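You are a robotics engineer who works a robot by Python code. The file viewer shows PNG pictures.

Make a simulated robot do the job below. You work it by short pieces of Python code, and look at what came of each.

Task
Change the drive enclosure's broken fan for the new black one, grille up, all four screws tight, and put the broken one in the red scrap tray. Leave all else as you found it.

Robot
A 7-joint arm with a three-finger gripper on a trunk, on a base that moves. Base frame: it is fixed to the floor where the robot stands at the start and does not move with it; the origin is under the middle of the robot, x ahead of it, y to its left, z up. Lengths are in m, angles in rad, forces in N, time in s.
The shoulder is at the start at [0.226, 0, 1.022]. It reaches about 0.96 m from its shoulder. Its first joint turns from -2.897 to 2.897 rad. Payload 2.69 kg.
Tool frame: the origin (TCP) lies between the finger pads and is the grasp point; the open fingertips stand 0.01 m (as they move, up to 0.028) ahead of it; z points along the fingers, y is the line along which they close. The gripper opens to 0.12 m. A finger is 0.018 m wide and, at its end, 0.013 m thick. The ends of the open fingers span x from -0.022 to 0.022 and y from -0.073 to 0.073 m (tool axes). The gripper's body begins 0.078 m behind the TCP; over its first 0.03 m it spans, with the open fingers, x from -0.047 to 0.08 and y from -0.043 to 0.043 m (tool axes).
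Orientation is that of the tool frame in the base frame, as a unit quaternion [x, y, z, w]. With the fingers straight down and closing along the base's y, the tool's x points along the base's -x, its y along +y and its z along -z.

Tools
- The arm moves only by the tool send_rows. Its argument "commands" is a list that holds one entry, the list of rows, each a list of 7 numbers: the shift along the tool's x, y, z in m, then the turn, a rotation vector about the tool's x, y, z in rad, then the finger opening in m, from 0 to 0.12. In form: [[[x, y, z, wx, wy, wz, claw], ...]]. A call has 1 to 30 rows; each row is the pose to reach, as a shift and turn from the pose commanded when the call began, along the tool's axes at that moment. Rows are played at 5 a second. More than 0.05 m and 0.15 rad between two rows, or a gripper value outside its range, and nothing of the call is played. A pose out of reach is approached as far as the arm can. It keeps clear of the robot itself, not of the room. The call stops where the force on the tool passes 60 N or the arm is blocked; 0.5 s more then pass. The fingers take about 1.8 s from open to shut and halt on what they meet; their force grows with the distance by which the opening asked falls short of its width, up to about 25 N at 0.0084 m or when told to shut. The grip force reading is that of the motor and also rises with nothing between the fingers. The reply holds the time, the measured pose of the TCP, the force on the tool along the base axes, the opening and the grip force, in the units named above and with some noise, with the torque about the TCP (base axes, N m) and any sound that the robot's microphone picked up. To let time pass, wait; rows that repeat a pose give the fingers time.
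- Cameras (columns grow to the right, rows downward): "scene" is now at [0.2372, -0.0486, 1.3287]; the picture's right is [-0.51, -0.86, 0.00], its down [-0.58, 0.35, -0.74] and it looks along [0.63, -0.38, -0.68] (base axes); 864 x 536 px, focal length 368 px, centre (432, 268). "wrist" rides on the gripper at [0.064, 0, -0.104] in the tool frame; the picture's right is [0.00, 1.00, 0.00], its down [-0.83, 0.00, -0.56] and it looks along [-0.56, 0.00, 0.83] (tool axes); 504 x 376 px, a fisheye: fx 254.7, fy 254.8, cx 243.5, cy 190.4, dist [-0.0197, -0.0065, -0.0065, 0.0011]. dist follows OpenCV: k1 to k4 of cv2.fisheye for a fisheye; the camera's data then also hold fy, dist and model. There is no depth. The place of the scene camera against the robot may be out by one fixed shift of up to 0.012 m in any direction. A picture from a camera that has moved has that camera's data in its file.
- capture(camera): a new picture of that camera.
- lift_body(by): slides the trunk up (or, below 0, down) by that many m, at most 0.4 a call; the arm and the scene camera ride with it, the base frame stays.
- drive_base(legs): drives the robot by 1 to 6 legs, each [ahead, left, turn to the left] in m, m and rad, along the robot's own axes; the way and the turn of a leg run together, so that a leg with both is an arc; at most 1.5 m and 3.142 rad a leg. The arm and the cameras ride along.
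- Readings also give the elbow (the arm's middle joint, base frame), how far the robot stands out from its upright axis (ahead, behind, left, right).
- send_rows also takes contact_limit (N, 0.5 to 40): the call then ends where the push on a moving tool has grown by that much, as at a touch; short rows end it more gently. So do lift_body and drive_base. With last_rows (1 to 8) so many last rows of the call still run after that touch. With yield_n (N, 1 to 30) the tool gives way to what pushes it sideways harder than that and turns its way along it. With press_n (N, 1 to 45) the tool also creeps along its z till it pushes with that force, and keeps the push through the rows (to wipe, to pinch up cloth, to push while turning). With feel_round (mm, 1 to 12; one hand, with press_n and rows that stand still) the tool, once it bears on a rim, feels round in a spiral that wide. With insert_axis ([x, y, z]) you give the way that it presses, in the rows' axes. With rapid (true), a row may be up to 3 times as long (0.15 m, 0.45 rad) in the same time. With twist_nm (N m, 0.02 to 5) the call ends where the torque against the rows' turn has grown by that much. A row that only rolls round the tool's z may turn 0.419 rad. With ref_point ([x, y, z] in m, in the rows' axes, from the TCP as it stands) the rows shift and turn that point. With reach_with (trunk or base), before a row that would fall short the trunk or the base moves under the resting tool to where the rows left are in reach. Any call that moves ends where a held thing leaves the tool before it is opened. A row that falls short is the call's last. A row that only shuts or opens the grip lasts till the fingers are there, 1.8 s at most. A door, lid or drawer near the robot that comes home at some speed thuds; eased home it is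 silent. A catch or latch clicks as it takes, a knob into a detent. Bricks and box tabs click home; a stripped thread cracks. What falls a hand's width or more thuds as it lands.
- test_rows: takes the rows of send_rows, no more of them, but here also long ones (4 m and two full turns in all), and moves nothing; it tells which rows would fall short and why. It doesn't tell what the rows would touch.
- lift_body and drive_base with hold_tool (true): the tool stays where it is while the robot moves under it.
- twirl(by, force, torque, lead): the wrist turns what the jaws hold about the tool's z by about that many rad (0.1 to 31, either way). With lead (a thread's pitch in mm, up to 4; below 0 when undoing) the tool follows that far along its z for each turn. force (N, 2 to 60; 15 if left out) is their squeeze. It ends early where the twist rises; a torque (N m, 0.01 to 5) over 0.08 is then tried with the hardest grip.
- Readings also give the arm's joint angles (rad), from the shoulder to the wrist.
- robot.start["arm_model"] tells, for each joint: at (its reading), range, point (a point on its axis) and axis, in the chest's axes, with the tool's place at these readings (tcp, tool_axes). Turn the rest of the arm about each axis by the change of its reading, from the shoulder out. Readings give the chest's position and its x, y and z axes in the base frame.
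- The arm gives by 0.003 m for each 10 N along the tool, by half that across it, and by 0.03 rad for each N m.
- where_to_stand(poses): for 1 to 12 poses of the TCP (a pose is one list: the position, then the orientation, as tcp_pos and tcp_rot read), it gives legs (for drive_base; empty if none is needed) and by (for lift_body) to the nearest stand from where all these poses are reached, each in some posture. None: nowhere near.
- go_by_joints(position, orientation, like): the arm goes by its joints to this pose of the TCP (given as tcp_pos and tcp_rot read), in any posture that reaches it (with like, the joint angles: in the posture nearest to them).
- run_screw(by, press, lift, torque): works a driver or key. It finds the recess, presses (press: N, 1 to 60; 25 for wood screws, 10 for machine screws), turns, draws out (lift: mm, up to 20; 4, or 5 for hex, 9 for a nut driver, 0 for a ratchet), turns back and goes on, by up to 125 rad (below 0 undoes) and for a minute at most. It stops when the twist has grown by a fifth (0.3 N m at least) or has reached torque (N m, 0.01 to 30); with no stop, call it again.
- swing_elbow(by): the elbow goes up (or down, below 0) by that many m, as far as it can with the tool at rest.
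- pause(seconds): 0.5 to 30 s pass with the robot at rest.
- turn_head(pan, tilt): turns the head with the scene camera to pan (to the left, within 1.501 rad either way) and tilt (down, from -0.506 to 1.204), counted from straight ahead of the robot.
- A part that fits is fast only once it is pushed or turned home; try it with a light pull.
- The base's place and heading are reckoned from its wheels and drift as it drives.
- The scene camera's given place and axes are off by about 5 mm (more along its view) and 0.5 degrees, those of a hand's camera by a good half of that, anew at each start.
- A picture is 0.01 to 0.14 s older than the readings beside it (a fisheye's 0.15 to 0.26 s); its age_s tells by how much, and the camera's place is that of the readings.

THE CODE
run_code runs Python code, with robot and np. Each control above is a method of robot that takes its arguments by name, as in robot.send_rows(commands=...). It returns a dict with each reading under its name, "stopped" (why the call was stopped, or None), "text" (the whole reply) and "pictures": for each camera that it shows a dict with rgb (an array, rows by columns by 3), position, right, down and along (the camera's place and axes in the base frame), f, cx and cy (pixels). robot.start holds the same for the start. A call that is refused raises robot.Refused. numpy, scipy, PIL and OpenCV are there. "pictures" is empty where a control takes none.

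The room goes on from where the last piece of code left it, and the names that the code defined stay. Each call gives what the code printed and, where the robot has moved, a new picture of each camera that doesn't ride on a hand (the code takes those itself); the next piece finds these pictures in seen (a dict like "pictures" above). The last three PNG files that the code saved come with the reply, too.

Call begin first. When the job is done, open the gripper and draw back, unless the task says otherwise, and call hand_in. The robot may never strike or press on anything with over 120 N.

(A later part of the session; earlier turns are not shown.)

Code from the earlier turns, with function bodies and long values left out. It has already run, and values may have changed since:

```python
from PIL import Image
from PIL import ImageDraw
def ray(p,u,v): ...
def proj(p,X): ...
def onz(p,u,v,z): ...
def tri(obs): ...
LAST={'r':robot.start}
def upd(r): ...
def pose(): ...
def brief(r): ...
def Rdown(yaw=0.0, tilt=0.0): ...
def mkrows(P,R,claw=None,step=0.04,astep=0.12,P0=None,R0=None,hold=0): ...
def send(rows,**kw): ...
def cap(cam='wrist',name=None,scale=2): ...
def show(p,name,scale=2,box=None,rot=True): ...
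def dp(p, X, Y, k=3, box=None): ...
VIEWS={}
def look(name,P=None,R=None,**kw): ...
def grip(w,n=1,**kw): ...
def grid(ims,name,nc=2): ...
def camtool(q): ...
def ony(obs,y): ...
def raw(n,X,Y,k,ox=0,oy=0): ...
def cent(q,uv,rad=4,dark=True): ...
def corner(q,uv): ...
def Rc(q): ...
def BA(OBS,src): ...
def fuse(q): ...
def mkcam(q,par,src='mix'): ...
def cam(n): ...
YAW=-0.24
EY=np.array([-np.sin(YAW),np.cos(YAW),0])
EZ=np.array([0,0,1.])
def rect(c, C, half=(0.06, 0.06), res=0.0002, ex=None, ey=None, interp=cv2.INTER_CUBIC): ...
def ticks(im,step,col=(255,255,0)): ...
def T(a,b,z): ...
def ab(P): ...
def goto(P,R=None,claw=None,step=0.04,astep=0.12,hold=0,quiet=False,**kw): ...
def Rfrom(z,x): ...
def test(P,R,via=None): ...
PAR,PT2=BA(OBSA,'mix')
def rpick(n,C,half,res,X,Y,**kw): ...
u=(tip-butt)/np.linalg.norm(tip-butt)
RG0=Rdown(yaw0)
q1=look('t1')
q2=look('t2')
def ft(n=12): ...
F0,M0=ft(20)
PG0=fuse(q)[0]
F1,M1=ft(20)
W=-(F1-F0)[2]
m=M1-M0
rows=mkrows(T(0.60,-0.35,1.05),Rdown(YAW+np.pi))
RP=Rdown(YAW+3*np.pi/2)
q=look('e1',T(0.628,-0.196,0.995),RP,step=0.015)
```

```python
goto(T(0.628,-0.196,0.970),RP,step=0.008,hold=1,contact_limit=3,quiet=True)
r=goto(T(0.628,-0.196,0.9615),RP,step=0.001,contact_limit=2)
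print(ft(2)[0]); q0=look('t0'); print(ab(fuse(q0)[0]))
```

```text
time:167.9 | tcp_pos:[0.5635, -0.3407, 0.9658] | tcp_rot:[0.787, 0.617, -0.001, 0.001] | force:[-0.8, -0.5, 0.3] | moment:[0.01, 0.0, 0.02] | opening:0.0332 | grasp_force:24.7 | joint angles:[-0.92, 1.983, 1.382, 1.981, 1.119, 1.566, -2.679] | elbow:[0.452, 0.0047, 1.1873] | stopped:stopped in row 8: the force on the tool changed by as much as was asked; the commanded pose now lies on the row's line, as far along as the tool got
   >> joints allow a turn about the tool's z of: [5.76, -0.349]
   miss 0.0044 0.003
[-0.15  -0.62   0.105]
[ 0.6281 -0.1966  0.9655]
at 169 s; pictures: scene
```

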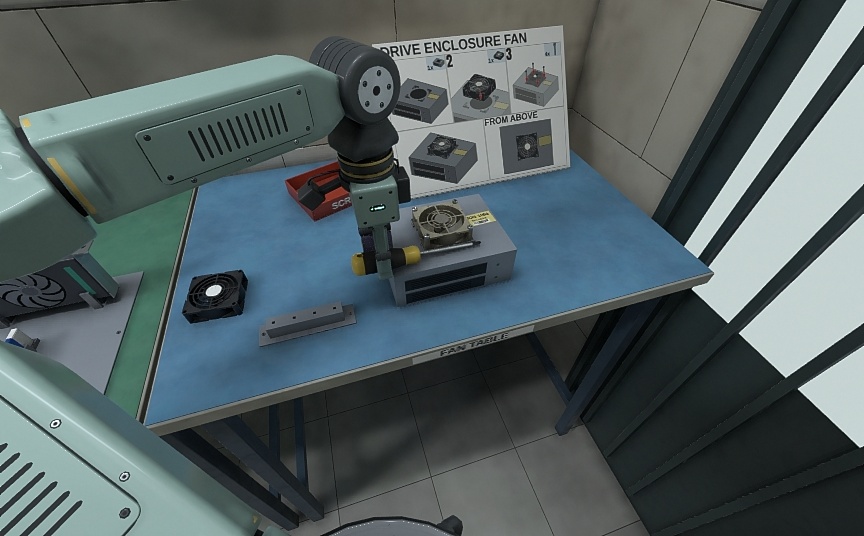

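```python
grip(0.034); grip(0.040)
q1=look('t1'); upd(robot.pause(seconds=3)); q2=look('t2')
def trio(qs,box=(170,50,350,320),name='w.png'):
    grid([Image.fromarray(q['rgb']).rotate(180).crop(box).resize((500,int(500*(box[3]-box[1])/(box[2]-box[0]))),Image.LANCZOS) for q in qs],name,3)
trio([q0,q1,q2])
```

```text
at 175 s; pictures: scene, w.png
```

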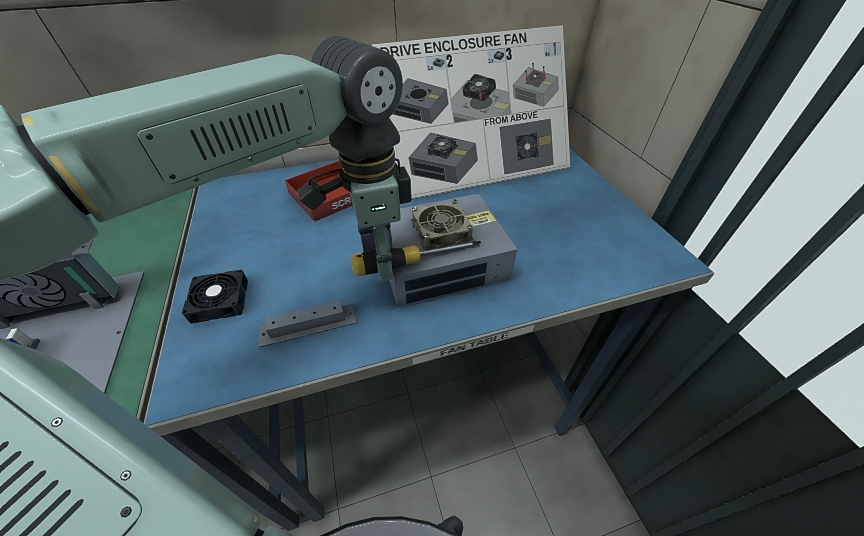

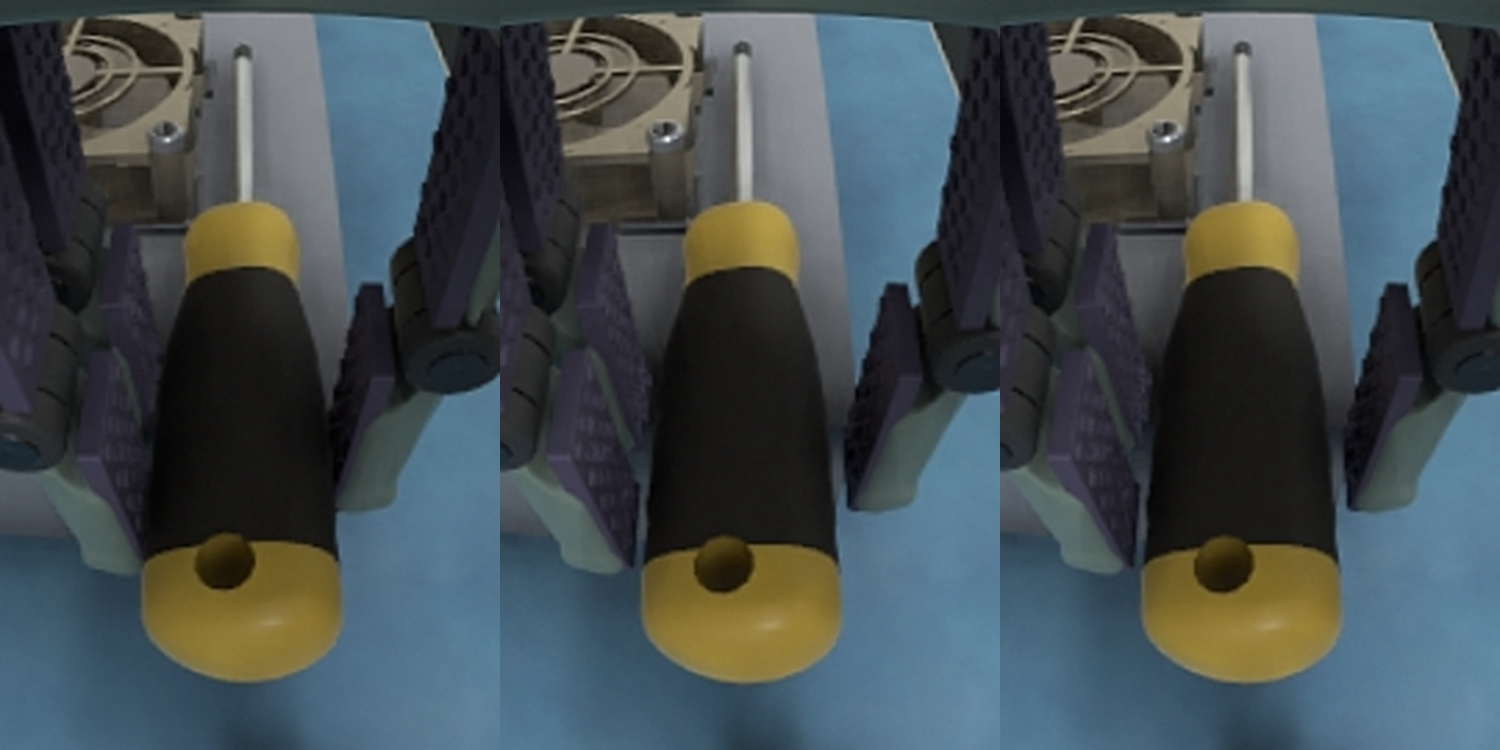

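```python
grip(0.06)
goto(T(0.628,-0.196,1.04),RP,step=0.015,quiet=True)
grip(0.12)
look('k1',T(0.628,-0.24,1.03),Rdown(YAW+np.pi*0.9))
look('k2',T(0.628,-0.24,1.03),Rdown(YAW+np.pi/2))
look('k3',T(0.615,-0.24,1.03),Rdown(YAW,0.25))
C=T(0.628,-0.255,0.945)
grid([ticks(rect(cam(n),C,(0.035,0.13),0.0002),50) for n in ['k1','k2','k3']],'w2.png',1)
```

```text
at 190 s; pictures: scene, w2.png
```

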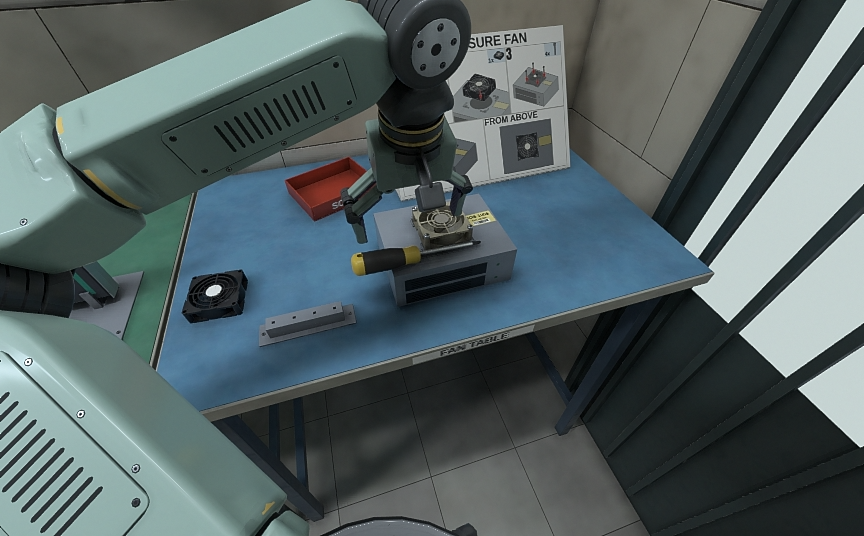

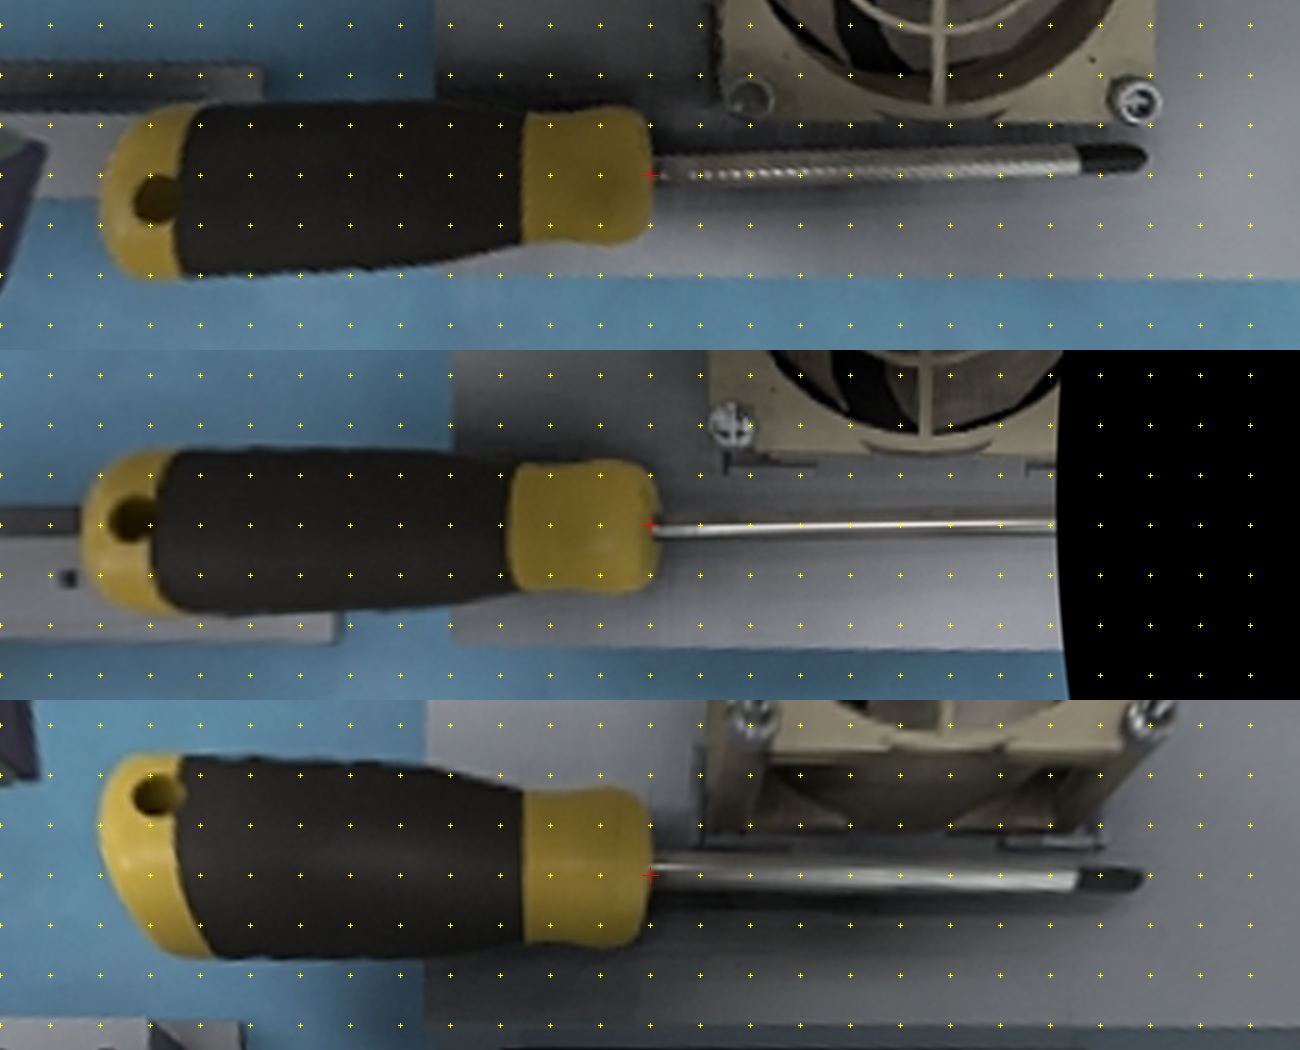

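```python
H2=(0.035,0.13)
D={}
for nm,d in dict(tip=dict(k1=(1147,157),k3=(1143,178)),blk=dict(k1=(1079,159),k3=(1076,178)),col=dict(k1=(655,173),k3=(653,166)),fb=dict(k1=(523,179),k2=(517,177),k3=(524,168)),rb=dict(k1=(190,191),k2=(178,182),k3=(196,156))).items():
    X,e=tri([rpick(n,C,H2,0.0002,*uv) for n,uv in d.items()]); D[nm]=X; print(nm,ab(X),e)
A=np.array(list(D.values())); cm=A.mean(0); u=np.linalg.svd(A-cm)[2][0]; u*=np.sign(u@(-EY))
tip1=cm+u*((D['tip']-cm)@u); butt1=tip1-0.208*u
print(ab(u),np.degrees(np.arcsin(u[2])),ab(tip1),ab(butt1))
RH=Rfrom(u,EZ)
goto(T(0.628,-0.16,1.06),Rdown(YAW+np.pi/2),claw=0.06,quiet=True)
rows=mkrows(T(0.628,-0.10,1.04),RH); print(robot.test_rows(commands=[rows])['text'])
r=goto(T(0.628,-0.10,1.04),RH)
```

```text
tip [ 0.6302 -0.3569  0.9403] [0. 0.]
blk [ 0.6299 -0.3428  0.9407] [0.0001 0.0001]
col [ 0.6289 -0.2557  0.9464] [0.0003 0.0003]
fb [ 0.6278 -0.2298  0.9477] [0.0003 0.0004 0.0001]
rb [ 0.6271 -0.1672  0.9529] [0.0004 0.0006 0.0005]
[ 0.0163 -0.9977 -0.0659] -3.7779034221792314 [ 0.6302 -0.3568  0.9399] [ 0.6268 -0.1493  0.9536]
every row is in reach
time:195.8 | tcp_pos:[0.5851, -0.2455, 1.0409] | tcp_rot:[-0.455, 0.57, -0.43, -0.532] | force:[0.5, 0.7, -0.3] | moment:[-0.03, 0.0, -0.01] | opening:0.0603 | grasp_force:0.1 | joint angles:[-1.309, 0.993, 0.993, 1.859, 0.7, 1.422, 0.92] | elbow:[0.3533, 0.0878, 0.8546] | stopped:None
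   >> joints allow a turn about the tool's z of: [2.269, -4.189]
   miss 0.0017 0.009
at 196 s; pictures: scene
```

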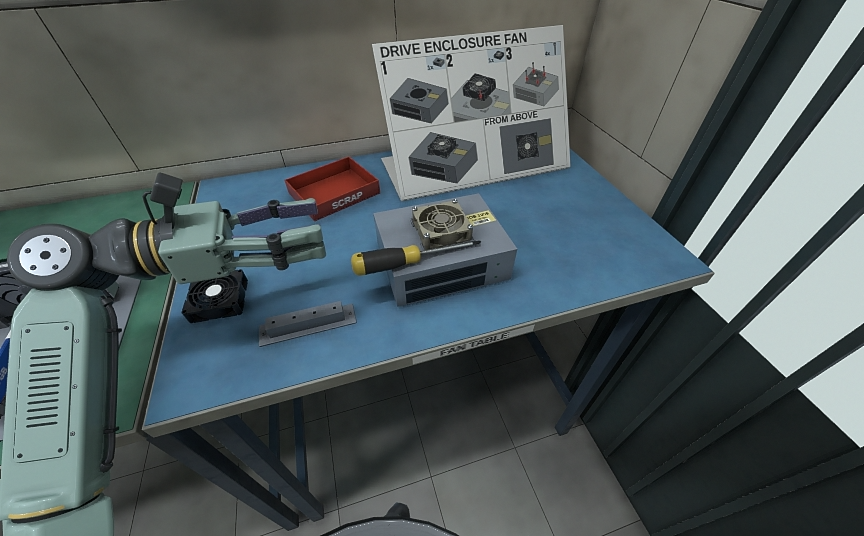

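```python
r=upd(robot.swing_elbow(by=0.3)); brief(r); print(ab(np.array(r['elbow'])))
```

```text
time:198.0 | tcp_pos:[0.5849, -0.2459, 1.0412] | tcp_rot:[-0.454, 0.572, -0.428, -0.533] | force:[0.3, 0.0, 0.1] | moment:[0.03, -0.01, -0.02] | opening:0.0598 | grasp_force:0.1 | joint angles:[-1.473, 1.915, 1.787, 1.859, -0.318, 1.23, 1.866] | elbow:[0.3223, 0.137, 1.1511] | stopped:None
[0.2805 0.2097 1.1511]
at 198 s; pictures: scene
```

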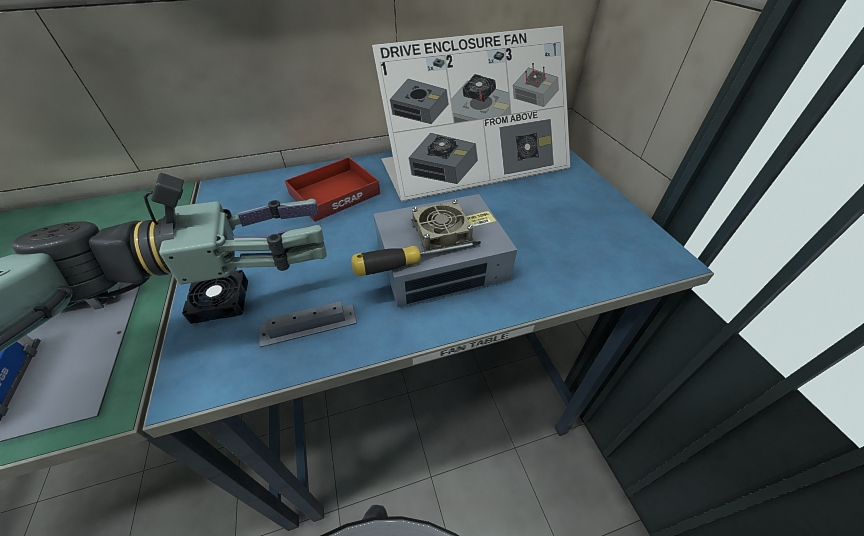

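```python
def onaxis(b): return tip1+u*((b-tip1@EY)/(u@EY))
goto(onaxis(-0.14)+[0,0,0.06],RH,step=0.02,quiet=True); print(ab(np.array(LAST['r']['elbow'])))
r=goto(onaxis(-0.14),RH,step=0.006,contact_limit=4,hold=1); print(ab(np.array(r['elbow'])))
q=look('h1'); show(q,'w.png',2)
```

```text
[0.2947 0.2117 1.1392]
time:202.1 | tcp_pos:[0.5739, -0.286, 0.9518] | tcp_rot:[-0.453, 0.57, -0.429, -0.534] | force:[-1.1, -0.5, -0.7] | moment:[0.0, 0.01, 0.0] | opening:0.0598 | grasp_force:0.0 | joint angles:[-1.396, 1.785, 1.909, 1.922, -0.234, 1.087, 1.983] | elbow:[0.3526, 0.1376, 1.1022] | stopped:None
   >> joints allow a turn about the tool's z of: [2.094, -5.411]
   miss 0.0030 0.007
[0.3098 0.2175 1.1022]
at 203 s; pictures: scene, w.png
```

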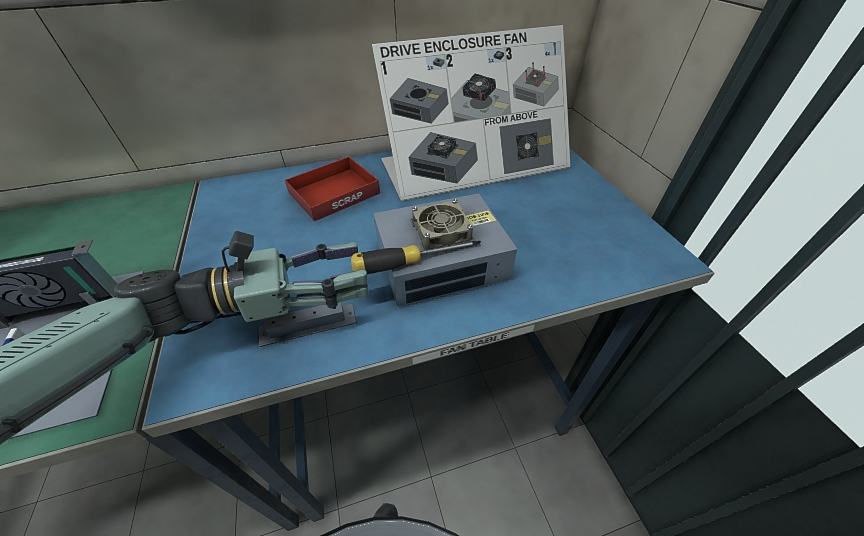

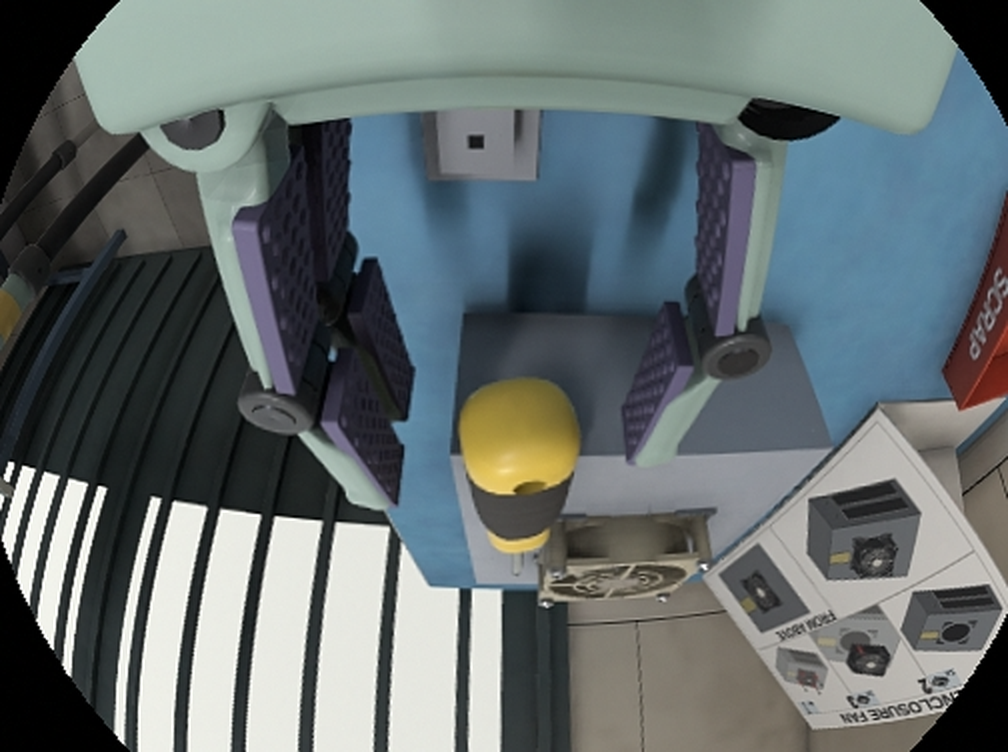

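```python
def now():
    q=look('now'); return fuse(q)+(q,)
def fine(P,R,tol=0.0006,atol=0.004,n=3,**kw):
    for i in range(n):
        p,r,q=now()
        if np.linalg.norm(p-P)<tol and (r.inv()*R).magnitude()<atol: return q
        rr=send(mkrows(P,R,P0=p,R0=r,step=0.004,hold=1),**kw)
        if rr['stopped']: brief(rr); break
    return now()[2]
fine(onaxis(-0.15),RH,n=1)
goto(onaxis(-0.176),RH,step=0.004,contact_limit=4,hold=1,quiet=True)
q=fine(onaxis(-0.1765),RH); p,r=fuse(q); print(ab(p),ab(onaxis(-0.1765)),(r.inv()*RH).as_rotvec())
def overlay(q,pts,name,k=3,box=(170,130,350,320)):
    c=cam(q); im=Image.fromarray(q['rgb']).crop(box); im=im.resize((im.width*k,im.height*k),Image.LANCZOS); d=ImageDraw.Draw(im)
    for X in pts:
        uu,vv=proj(c,X); x=(uu+0.5-box[0])*k; y=(vv+0.5-box[1])*k
        d.line([x-3,y,x+3,y],fill=(255,0,0)); d.line([x,y-3,x,y+3],fill=(255,0,0))
    im=im.rotate(180)
    if name: im.save(name)
    return im
overlay(q,[p+r.apply([0,0,z]) for z in [-0.027,0.08,0.18]]+[tip1],'w.png',5,(150,60,350,260))
```

```text
[ 0.6272 -0.1766  0.9516] [ 0.6272 -0.1765  0.9518] [-0.0016  0.0013  0.0028]
at 210 s; pictures: scene, w.png
```

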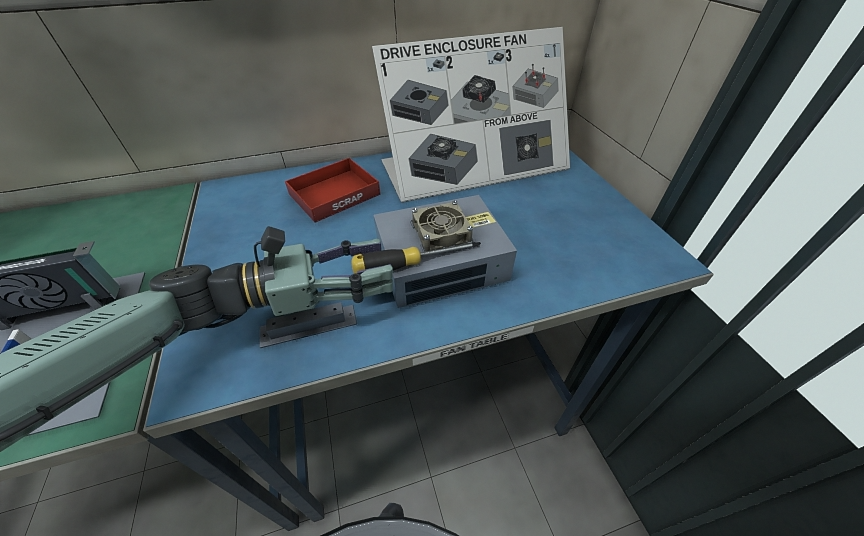

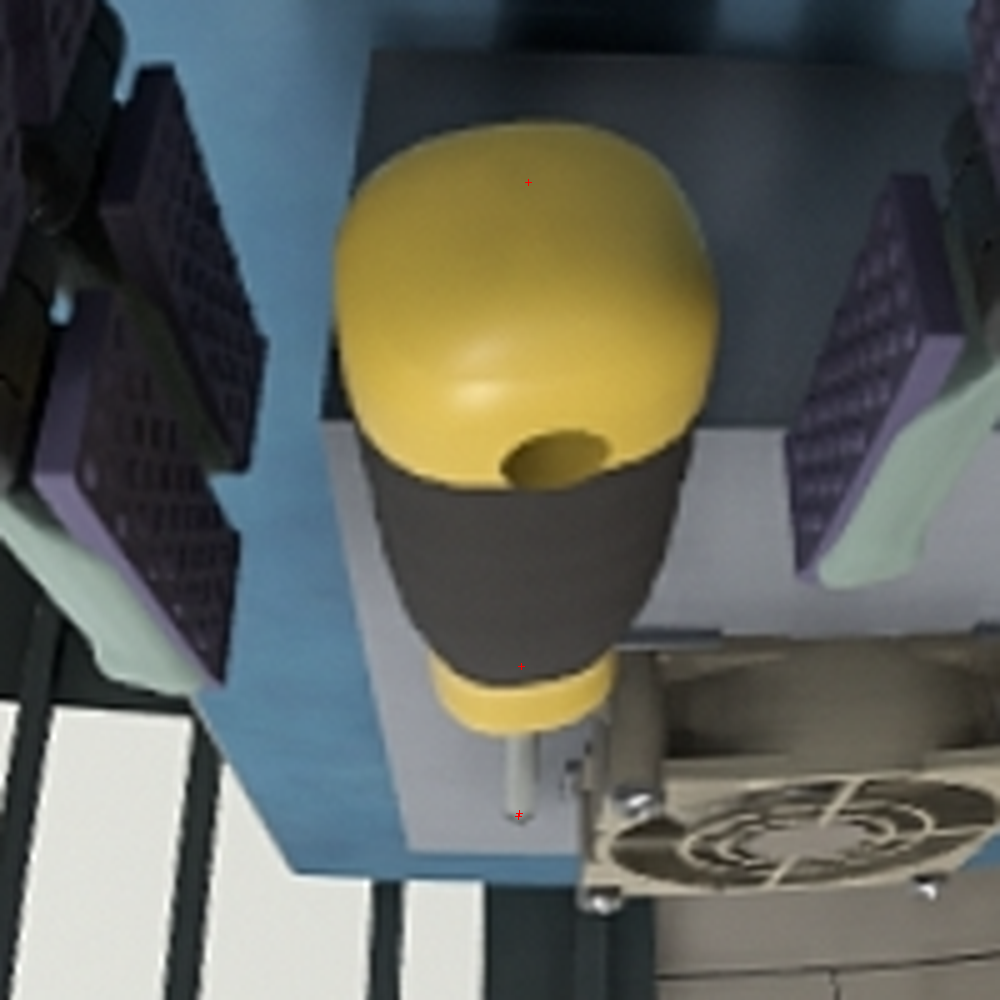

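```python
grip(0.038); r=grip(0.0,2); brief(r)
q=look('hg'); PH=fuse(q); 
goto(PH[0]+[0,0,0.03],RH,step=0.006,hold=1,quiet=True); qa=look('ha')
goto(T(0.62,-0.15,1.12),RH,step=0.02,quiet=True); brief(LAST['r'])
def toolpts(q,pts):
    p,r=fuse(q); return [p+r.apply(x) for x in pts]
grid([overlay(x,toolpts(x,[[0,0,z] for z in [-0.027,0.08,0.18]]),None,4,(150,60,350,260)) for x in (q,qa)],'w.png')
RV=Rdown(YAW+np.pi/2)
print(robot.test_rows(commands=[mkrows(T(0.62,-0.2,1.17),RV)])['text'])
```

```text
time:211.5 | tcp_pos:[0.567, -0.3205, 0.9516] | tcp_rot:[-0.457, 0.57, -0.426, -0.534] | force:[-0.5, 0.1, -0.1] | moment:[-0.01, -0.02, -0.02] | opening:0.0338 | grasp_force:25.0 | joint angles:[-1.354, 1.768, 1.899, 1.972, -0.237, 0.99, 1.977] | elbow:[0.3683, 0.1302, 1.0976] | stopped:None
   >> mean force: [-0.06, 0.05, 0.22]
   >> joints allow a turn about the tool's z of: [2.094, -5.411]
time:216.1 | tcp_pos:[0.5669, -0.2942, 1.1186] | tcp_rot:[-0.454, 0.57, -0.429, -0.534] | force:[-0.1, 1.0, -1.9] | moment:[0.08, -0.03, -0.01] | opening:0.0338 | grasp_force:24.5 | joint angles:[-1.487, 1.906, 1.536, 1.934, -0.298, 1.101, 1.637] | elbow:[0.319, 0.1398, 1.1534] | stopped:None
   >> joints allow a turn about the tool's z of: [2.443, -0.175]
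every row is in reach
at 216 s; pictures: scene, w.png
```

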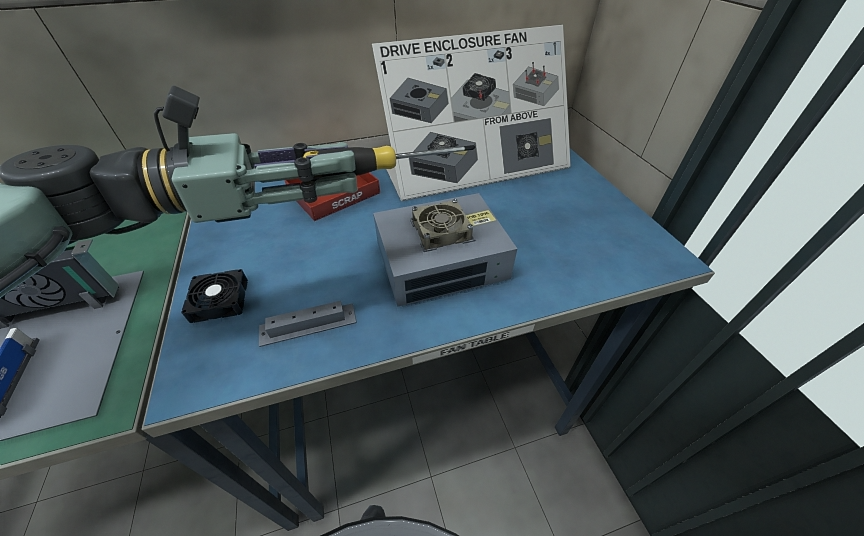

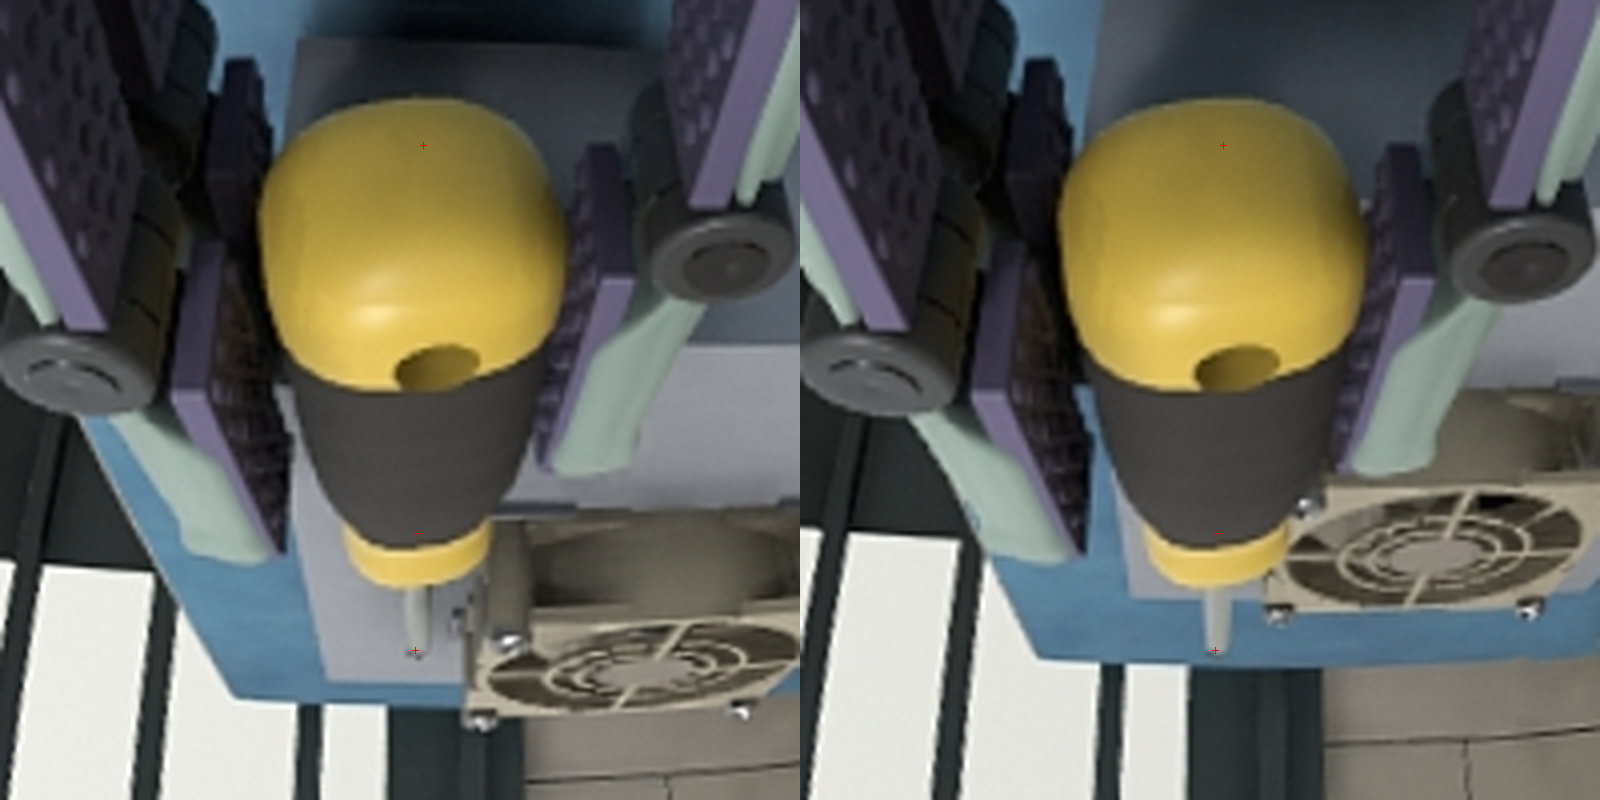

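```python
goto(T(0.62,-0.17,1.168),RV,step=0.02,astep=0.08); 
SC={k:PT2['s'+k].copy() for k in ['FL','FR','BR','BL']}
LD=0.1805
R0=Rdown(YAW)
goto(T(0.62,-0.2,1.165),R0,quiet=True)
goto(SC['FL']+[0,0,LD+0.018],R0,step=0.02,quiet=True)
q=fine(SC['FL']+[0,0,LD+0.008],R0); brief(LAST['r'])
def scenecrop(X,h=40,k=8,pts=()):
    sp=cap('scene'); c=proj(sp,X); x0,y0=int(c[0]-h),int(c[1]-h)
    im=Image.fromarray(sp['rgb']).crop((x0,y0,x0+2*h,y0+2*h)).resize((2*h*k,2*h*k),Image.LANCZOS)
    return im
grid([overlay(q,toolpts(q,[[0,0,LD]])+[SC['FL']],None,10,(210,190,290,270)),scenecrop(SC['FL'],40,10)],'w.png')
```

```text
time:220.3 | tcp_pos:[0.562, -0.3117, 1.169] | tcp_rot:[-0.618, 0.786, 0.002, -0.001] | force:[0.2, 0.1, -0.5] | moment:[0.02, 0.02, 0.0] | opening:0.0338 | grasp_force:25.1 | joint angles:[-0.911, 2.157, 1.082, 1.593, 0.915, 1.962, 0.592] | elbow:[0.4223, -0.0175, 1.2513] | stopped:None
   >> joints allow a turn about the tool's z of: [2.443, -3.491]
   miss 0.0013 0.005
time:228.4 | tcp_pos:[0.5635, -0.4188, 1.1499] | tcp_rot:[0.122, 0.993, -0.002, 0.0] | force:[0.1, 0.5, -1.4] | moment:[0.05, -0.01, 0.03] | opening:0.0338 | grasp_force:25.4 | joint angles:[-0.578, 2.103, 1.164, 1.489, 1.026, 1.96, 2.002] | elbow:[0.4725, -0.1054, 1.2334] | stopped:None
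   >> mean force: [-0.3, 0.04, -0.76]
at 228 s; pictures: scene, w.png
```

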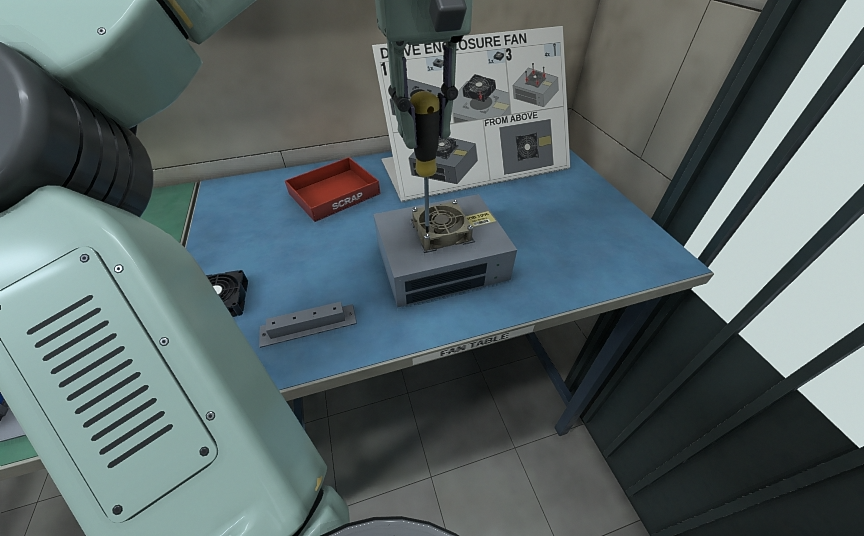

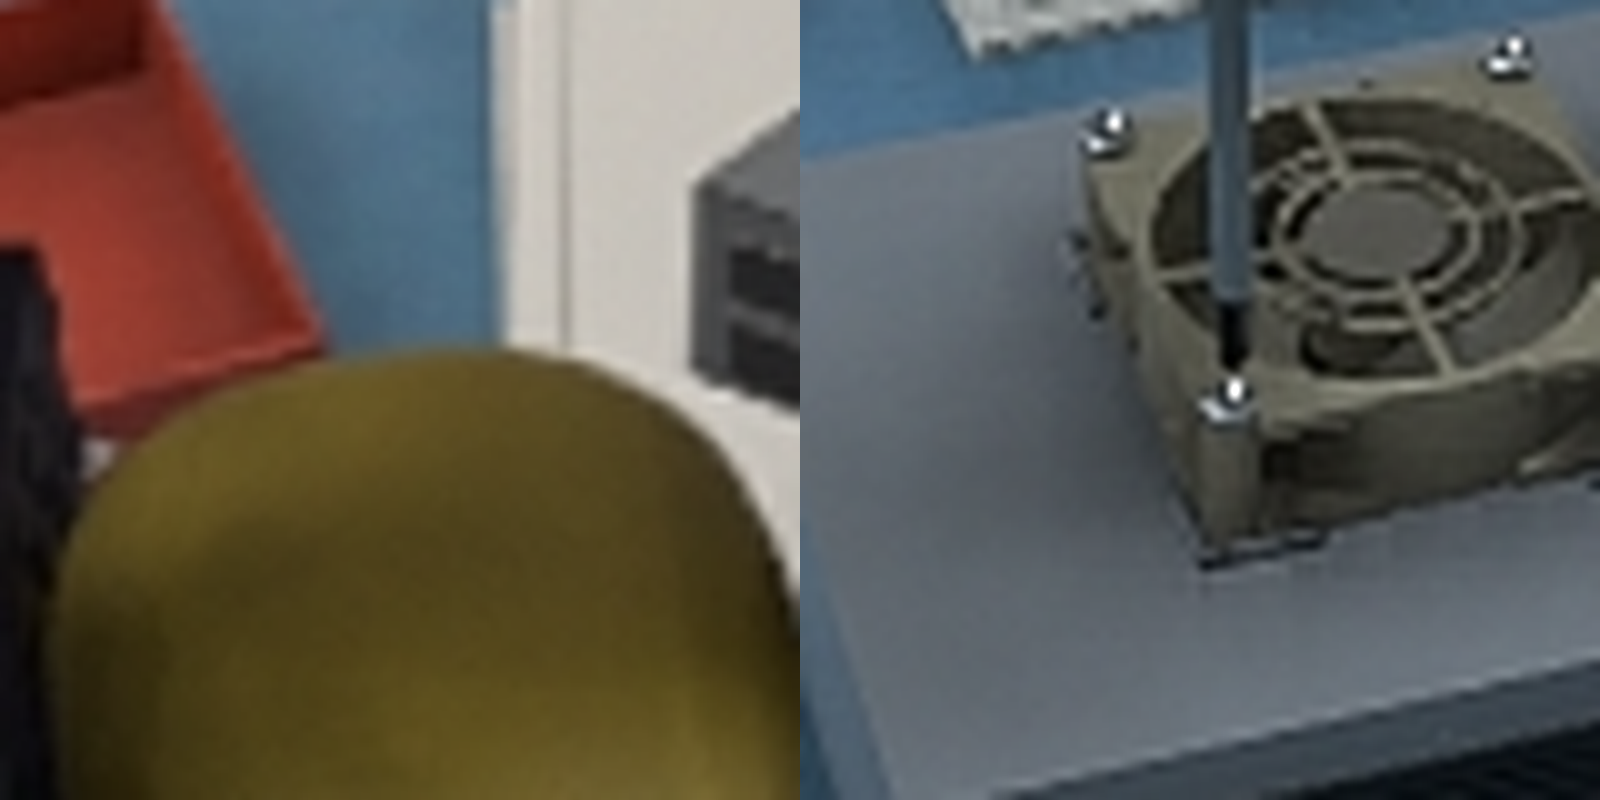

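```python
TB=(221,72,271,122)
q1=q
goto(SC['FL']+[0,0,LD+0.008],Rdown(YAW+np.pi/2),quiet=True)
q2=fine(SC['FL']+[0,0,LD+0.008],Rdown(YAW+np.pi/2)); s2=scenecrop(SC['FL'],25,10)
goto(SC['FL']+[0,0,LD+0.008],Rdown(YAW+np.pi),quiet=True)
q3=fine(SC['FL']+[0,0,LD+0.008],Rdown(YAW+np.pi)); s3=scenecrop(SC['FL'],25,10)
goto(SC['FL']+[0,0,LD+0.008],Rdown(YAW+np.pi/2),quiet=True)
goto(SC['FL']+[0,0,LD+0.008],R0,quiet=True)
q4=fine(SC['FL']+[0,0,LD+0.008],R0); s4=scenecrop(SC['FL'],25,10)
grid([overlay(x,toolpts(x,[[0,0,LD]])+[SC['FL']],None,10,TB) for x in (q2,q3,q4)]+[s2,s3,s4],'w.png',3)
```

```text
time:248.7 | tcp_pos:[0.5669, -0.4187, 1.1518] | tcp_rot:[0.122, 0.993, 0.002, 0.0] | force:[-0.1, 0.8, -1.0] | moment:[-0.02, 0.03, -0.02] | opening:0.0338 | grasp_force:25.3 | joint angles:[-0.546, 2.054, 1.119, 1.48, 1.079, 2.014, 1.977] | elbow:[0.4827, -0.1119, 1.2183] | stopped:None
   >> joints allow a turn about the tool's z of: [0.873, -4.887]
   miss 0.0043 0.006
at 252 s; pictures: scene, w.png
```

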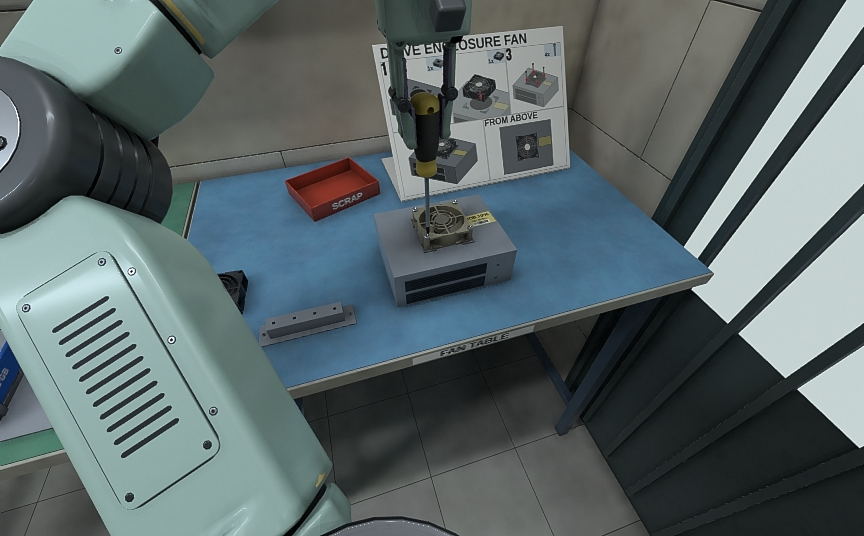

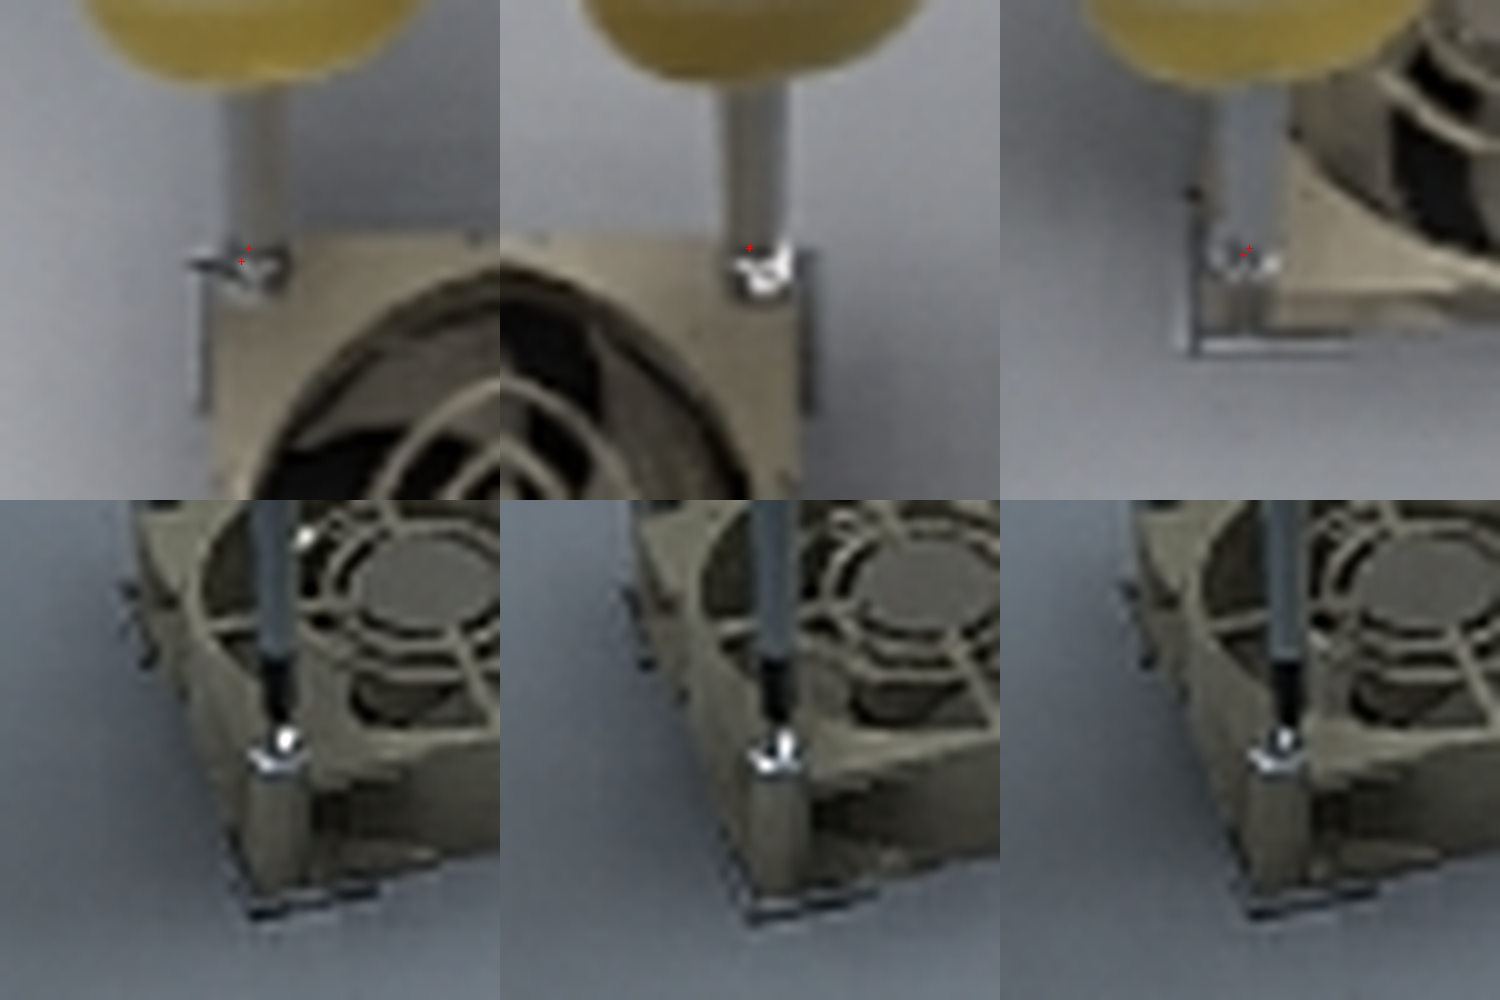

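```python
r=upd(robot.swing_elbow(by=0.03)); brief(r)
q=fine(SC['FL']+[0,0,LD+0.006],R0)
r=upd(robot.run_screw(by=-25,press=10,lift=4)); brief(r)
q=look('u1'); print(ab(fuse(q)[0]))
grid([overlay(q,toolpts(q,[[0,0,LD]])+[SC['FL']],None,10,TB),scenecrop(SC['FL'],25,10)],'w.png')
```

```text
time:253.0 | tcp_pos:[0.5638, -0.4191, 1.149] | tcp_rot:[0.118, 0.993, -0.002, -0.004] | force:[-0.1, -0.1, -0.3] | moment:[0.02, 0.03, 0.01] | opening:0.0338 | grasp_force:24.4 | joint angles:[-0.602, 2.159, 1.216, 1.482, 0.969, 1.913, 2.033] | elbow:[0.4601, -0.1002, 1.2436] | stopped:None
time:317.1 | tcp_pos:[0.5653, -0.4184, 1.1483] | tcp_rot:[0.907, 0.421, 0.003, 0.0] | force:[0.4, -1.0, -0.9] | moment:[-0.02, -0.02, 0.01] | opening:0.0335 | grasp_force:25.1 | joint angles:[-0.614, 2.178, 1.236, 1.494, 0.963, 1.89, -2.204] | elbow:[0.4542, -0.0982, 1.2519] | stopped:None
   >> turned: -15.673
[ 0.6486 -0.2721  1.1488]
at 318 s; pictures: scene, w.png
```

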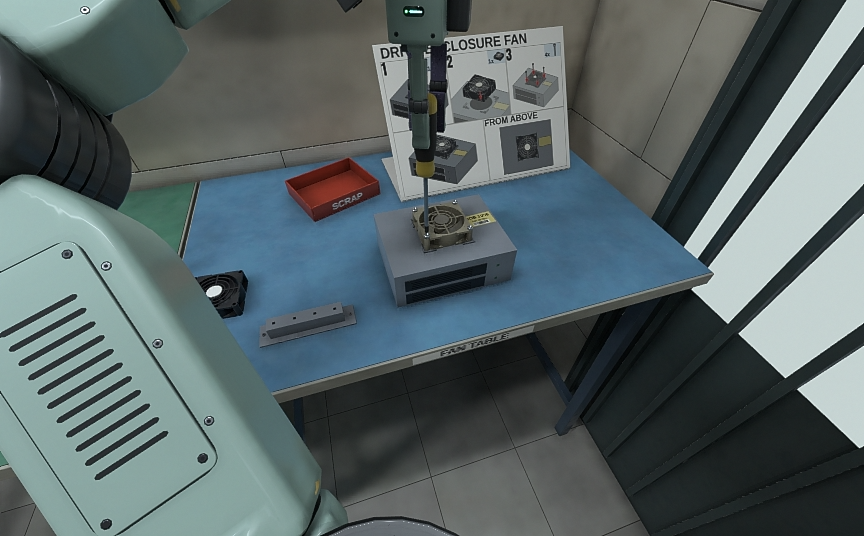

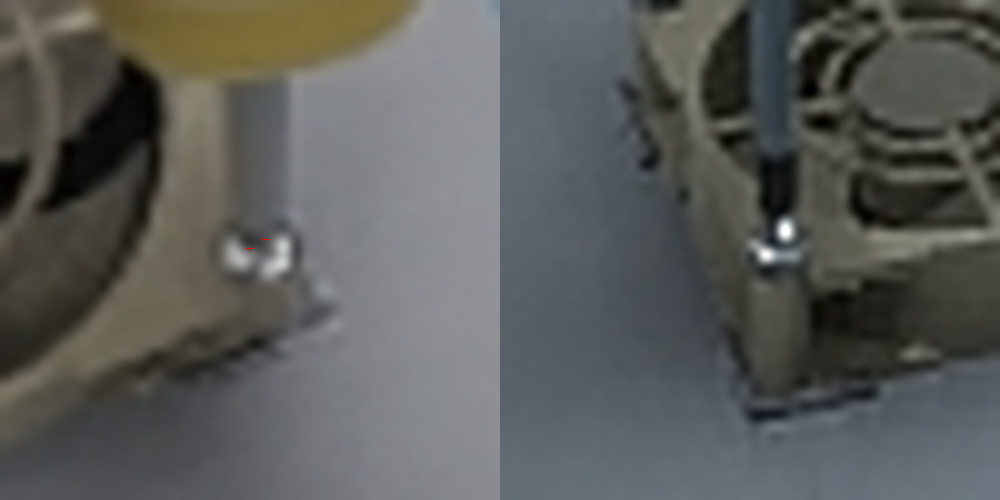

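```python
def yawnow():
    x=pose()[1].apply([-1,0,0]); return np.arctan2(x[1],x[0])
def spin_to(P,yaw):
    # rotate about the vertical to yaw, picking the way that joint 7 allows
    j7=LAST['r']['joint angles'][6]; y=yawnow(); d=(yaw-y+np.pi)%(2*np.pi)-np.pi
    c=[x for x in (d,d+2*np.pi,d-2*np.pi) if abs(j7-x)<2.9]; d=min(c,key=abs)
    n=int(np.ceil(abs(d)/2.0))
    for i in range(1,n+1):
        p0,r0=pose(); R=Rdown(y+d*i/n)
        send(mkrows(P,R,astep=0.14))
def probe(P,zlow,lim=3):
    # descend till touch, return TCP z
    r=send(mkrows([P[0],P[1],zlow],pose()[1],step=0.0008)[:30],contact_limit=lim)
    p,_,q=now(); return p[2],r['stopped'] is not None,LAST['r']['mean force']
LOG={k:[] for k in SC}
def hover(k,h,yaw=YAW):
    P=SC[k]+[0,0,LD+h]
    p=pose()[0]
    if p[2]<P[2]+0.002: send(mkrows([p[0],p[1],P[2]+0.003],pose()[1],step=0.004))
    spin_to(P+[0,0,0.003],yaw)
    return fine(P,Rdown(yaw))
q=hover('FL',0.008)
z,hit,f=probe(SC['FL'],SC['FL'][2]+LD-0.006); print('touch',z-LD-SC['FL'][2],hit,f)
q=hover('FL',0.008)
r=upd(robot.run_screw(by=-40,press=10,lift=4)); brief(r)
q=look('u1'); print(ab(fuse(q)[0]))
grid([overlay(q,toolpts(q,[[0,0,LD]])+[SC['FL']],None,10,TB),scenecrop(SC['FL'],25,10)],'w.png')
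```

```text
touch 0.003911069192266914 True [0.09, 0.44, -0.63]
time:389.1 | tcp_pos:[0.5644, -0.4181, 1.15] | tcp_rot:[0.883, 0.469, 0.004, 0.001] | force:[0.5, -0.2, -0.2] | moment:[0.03, -0.02, -0.01] | opening:0.0335 | grasp_force:24.6 | joint angles:[-0.618, 2.18, 1.232, 1.491, 0.962, 1.894, -2.309] | elbow:[0.4591, -0.096, 1.254] | stopped:None
   >> turned: -9.128
[ 0.6475 -0.2713  1.1496]
at 390 s; pictures: scene, w.png
```

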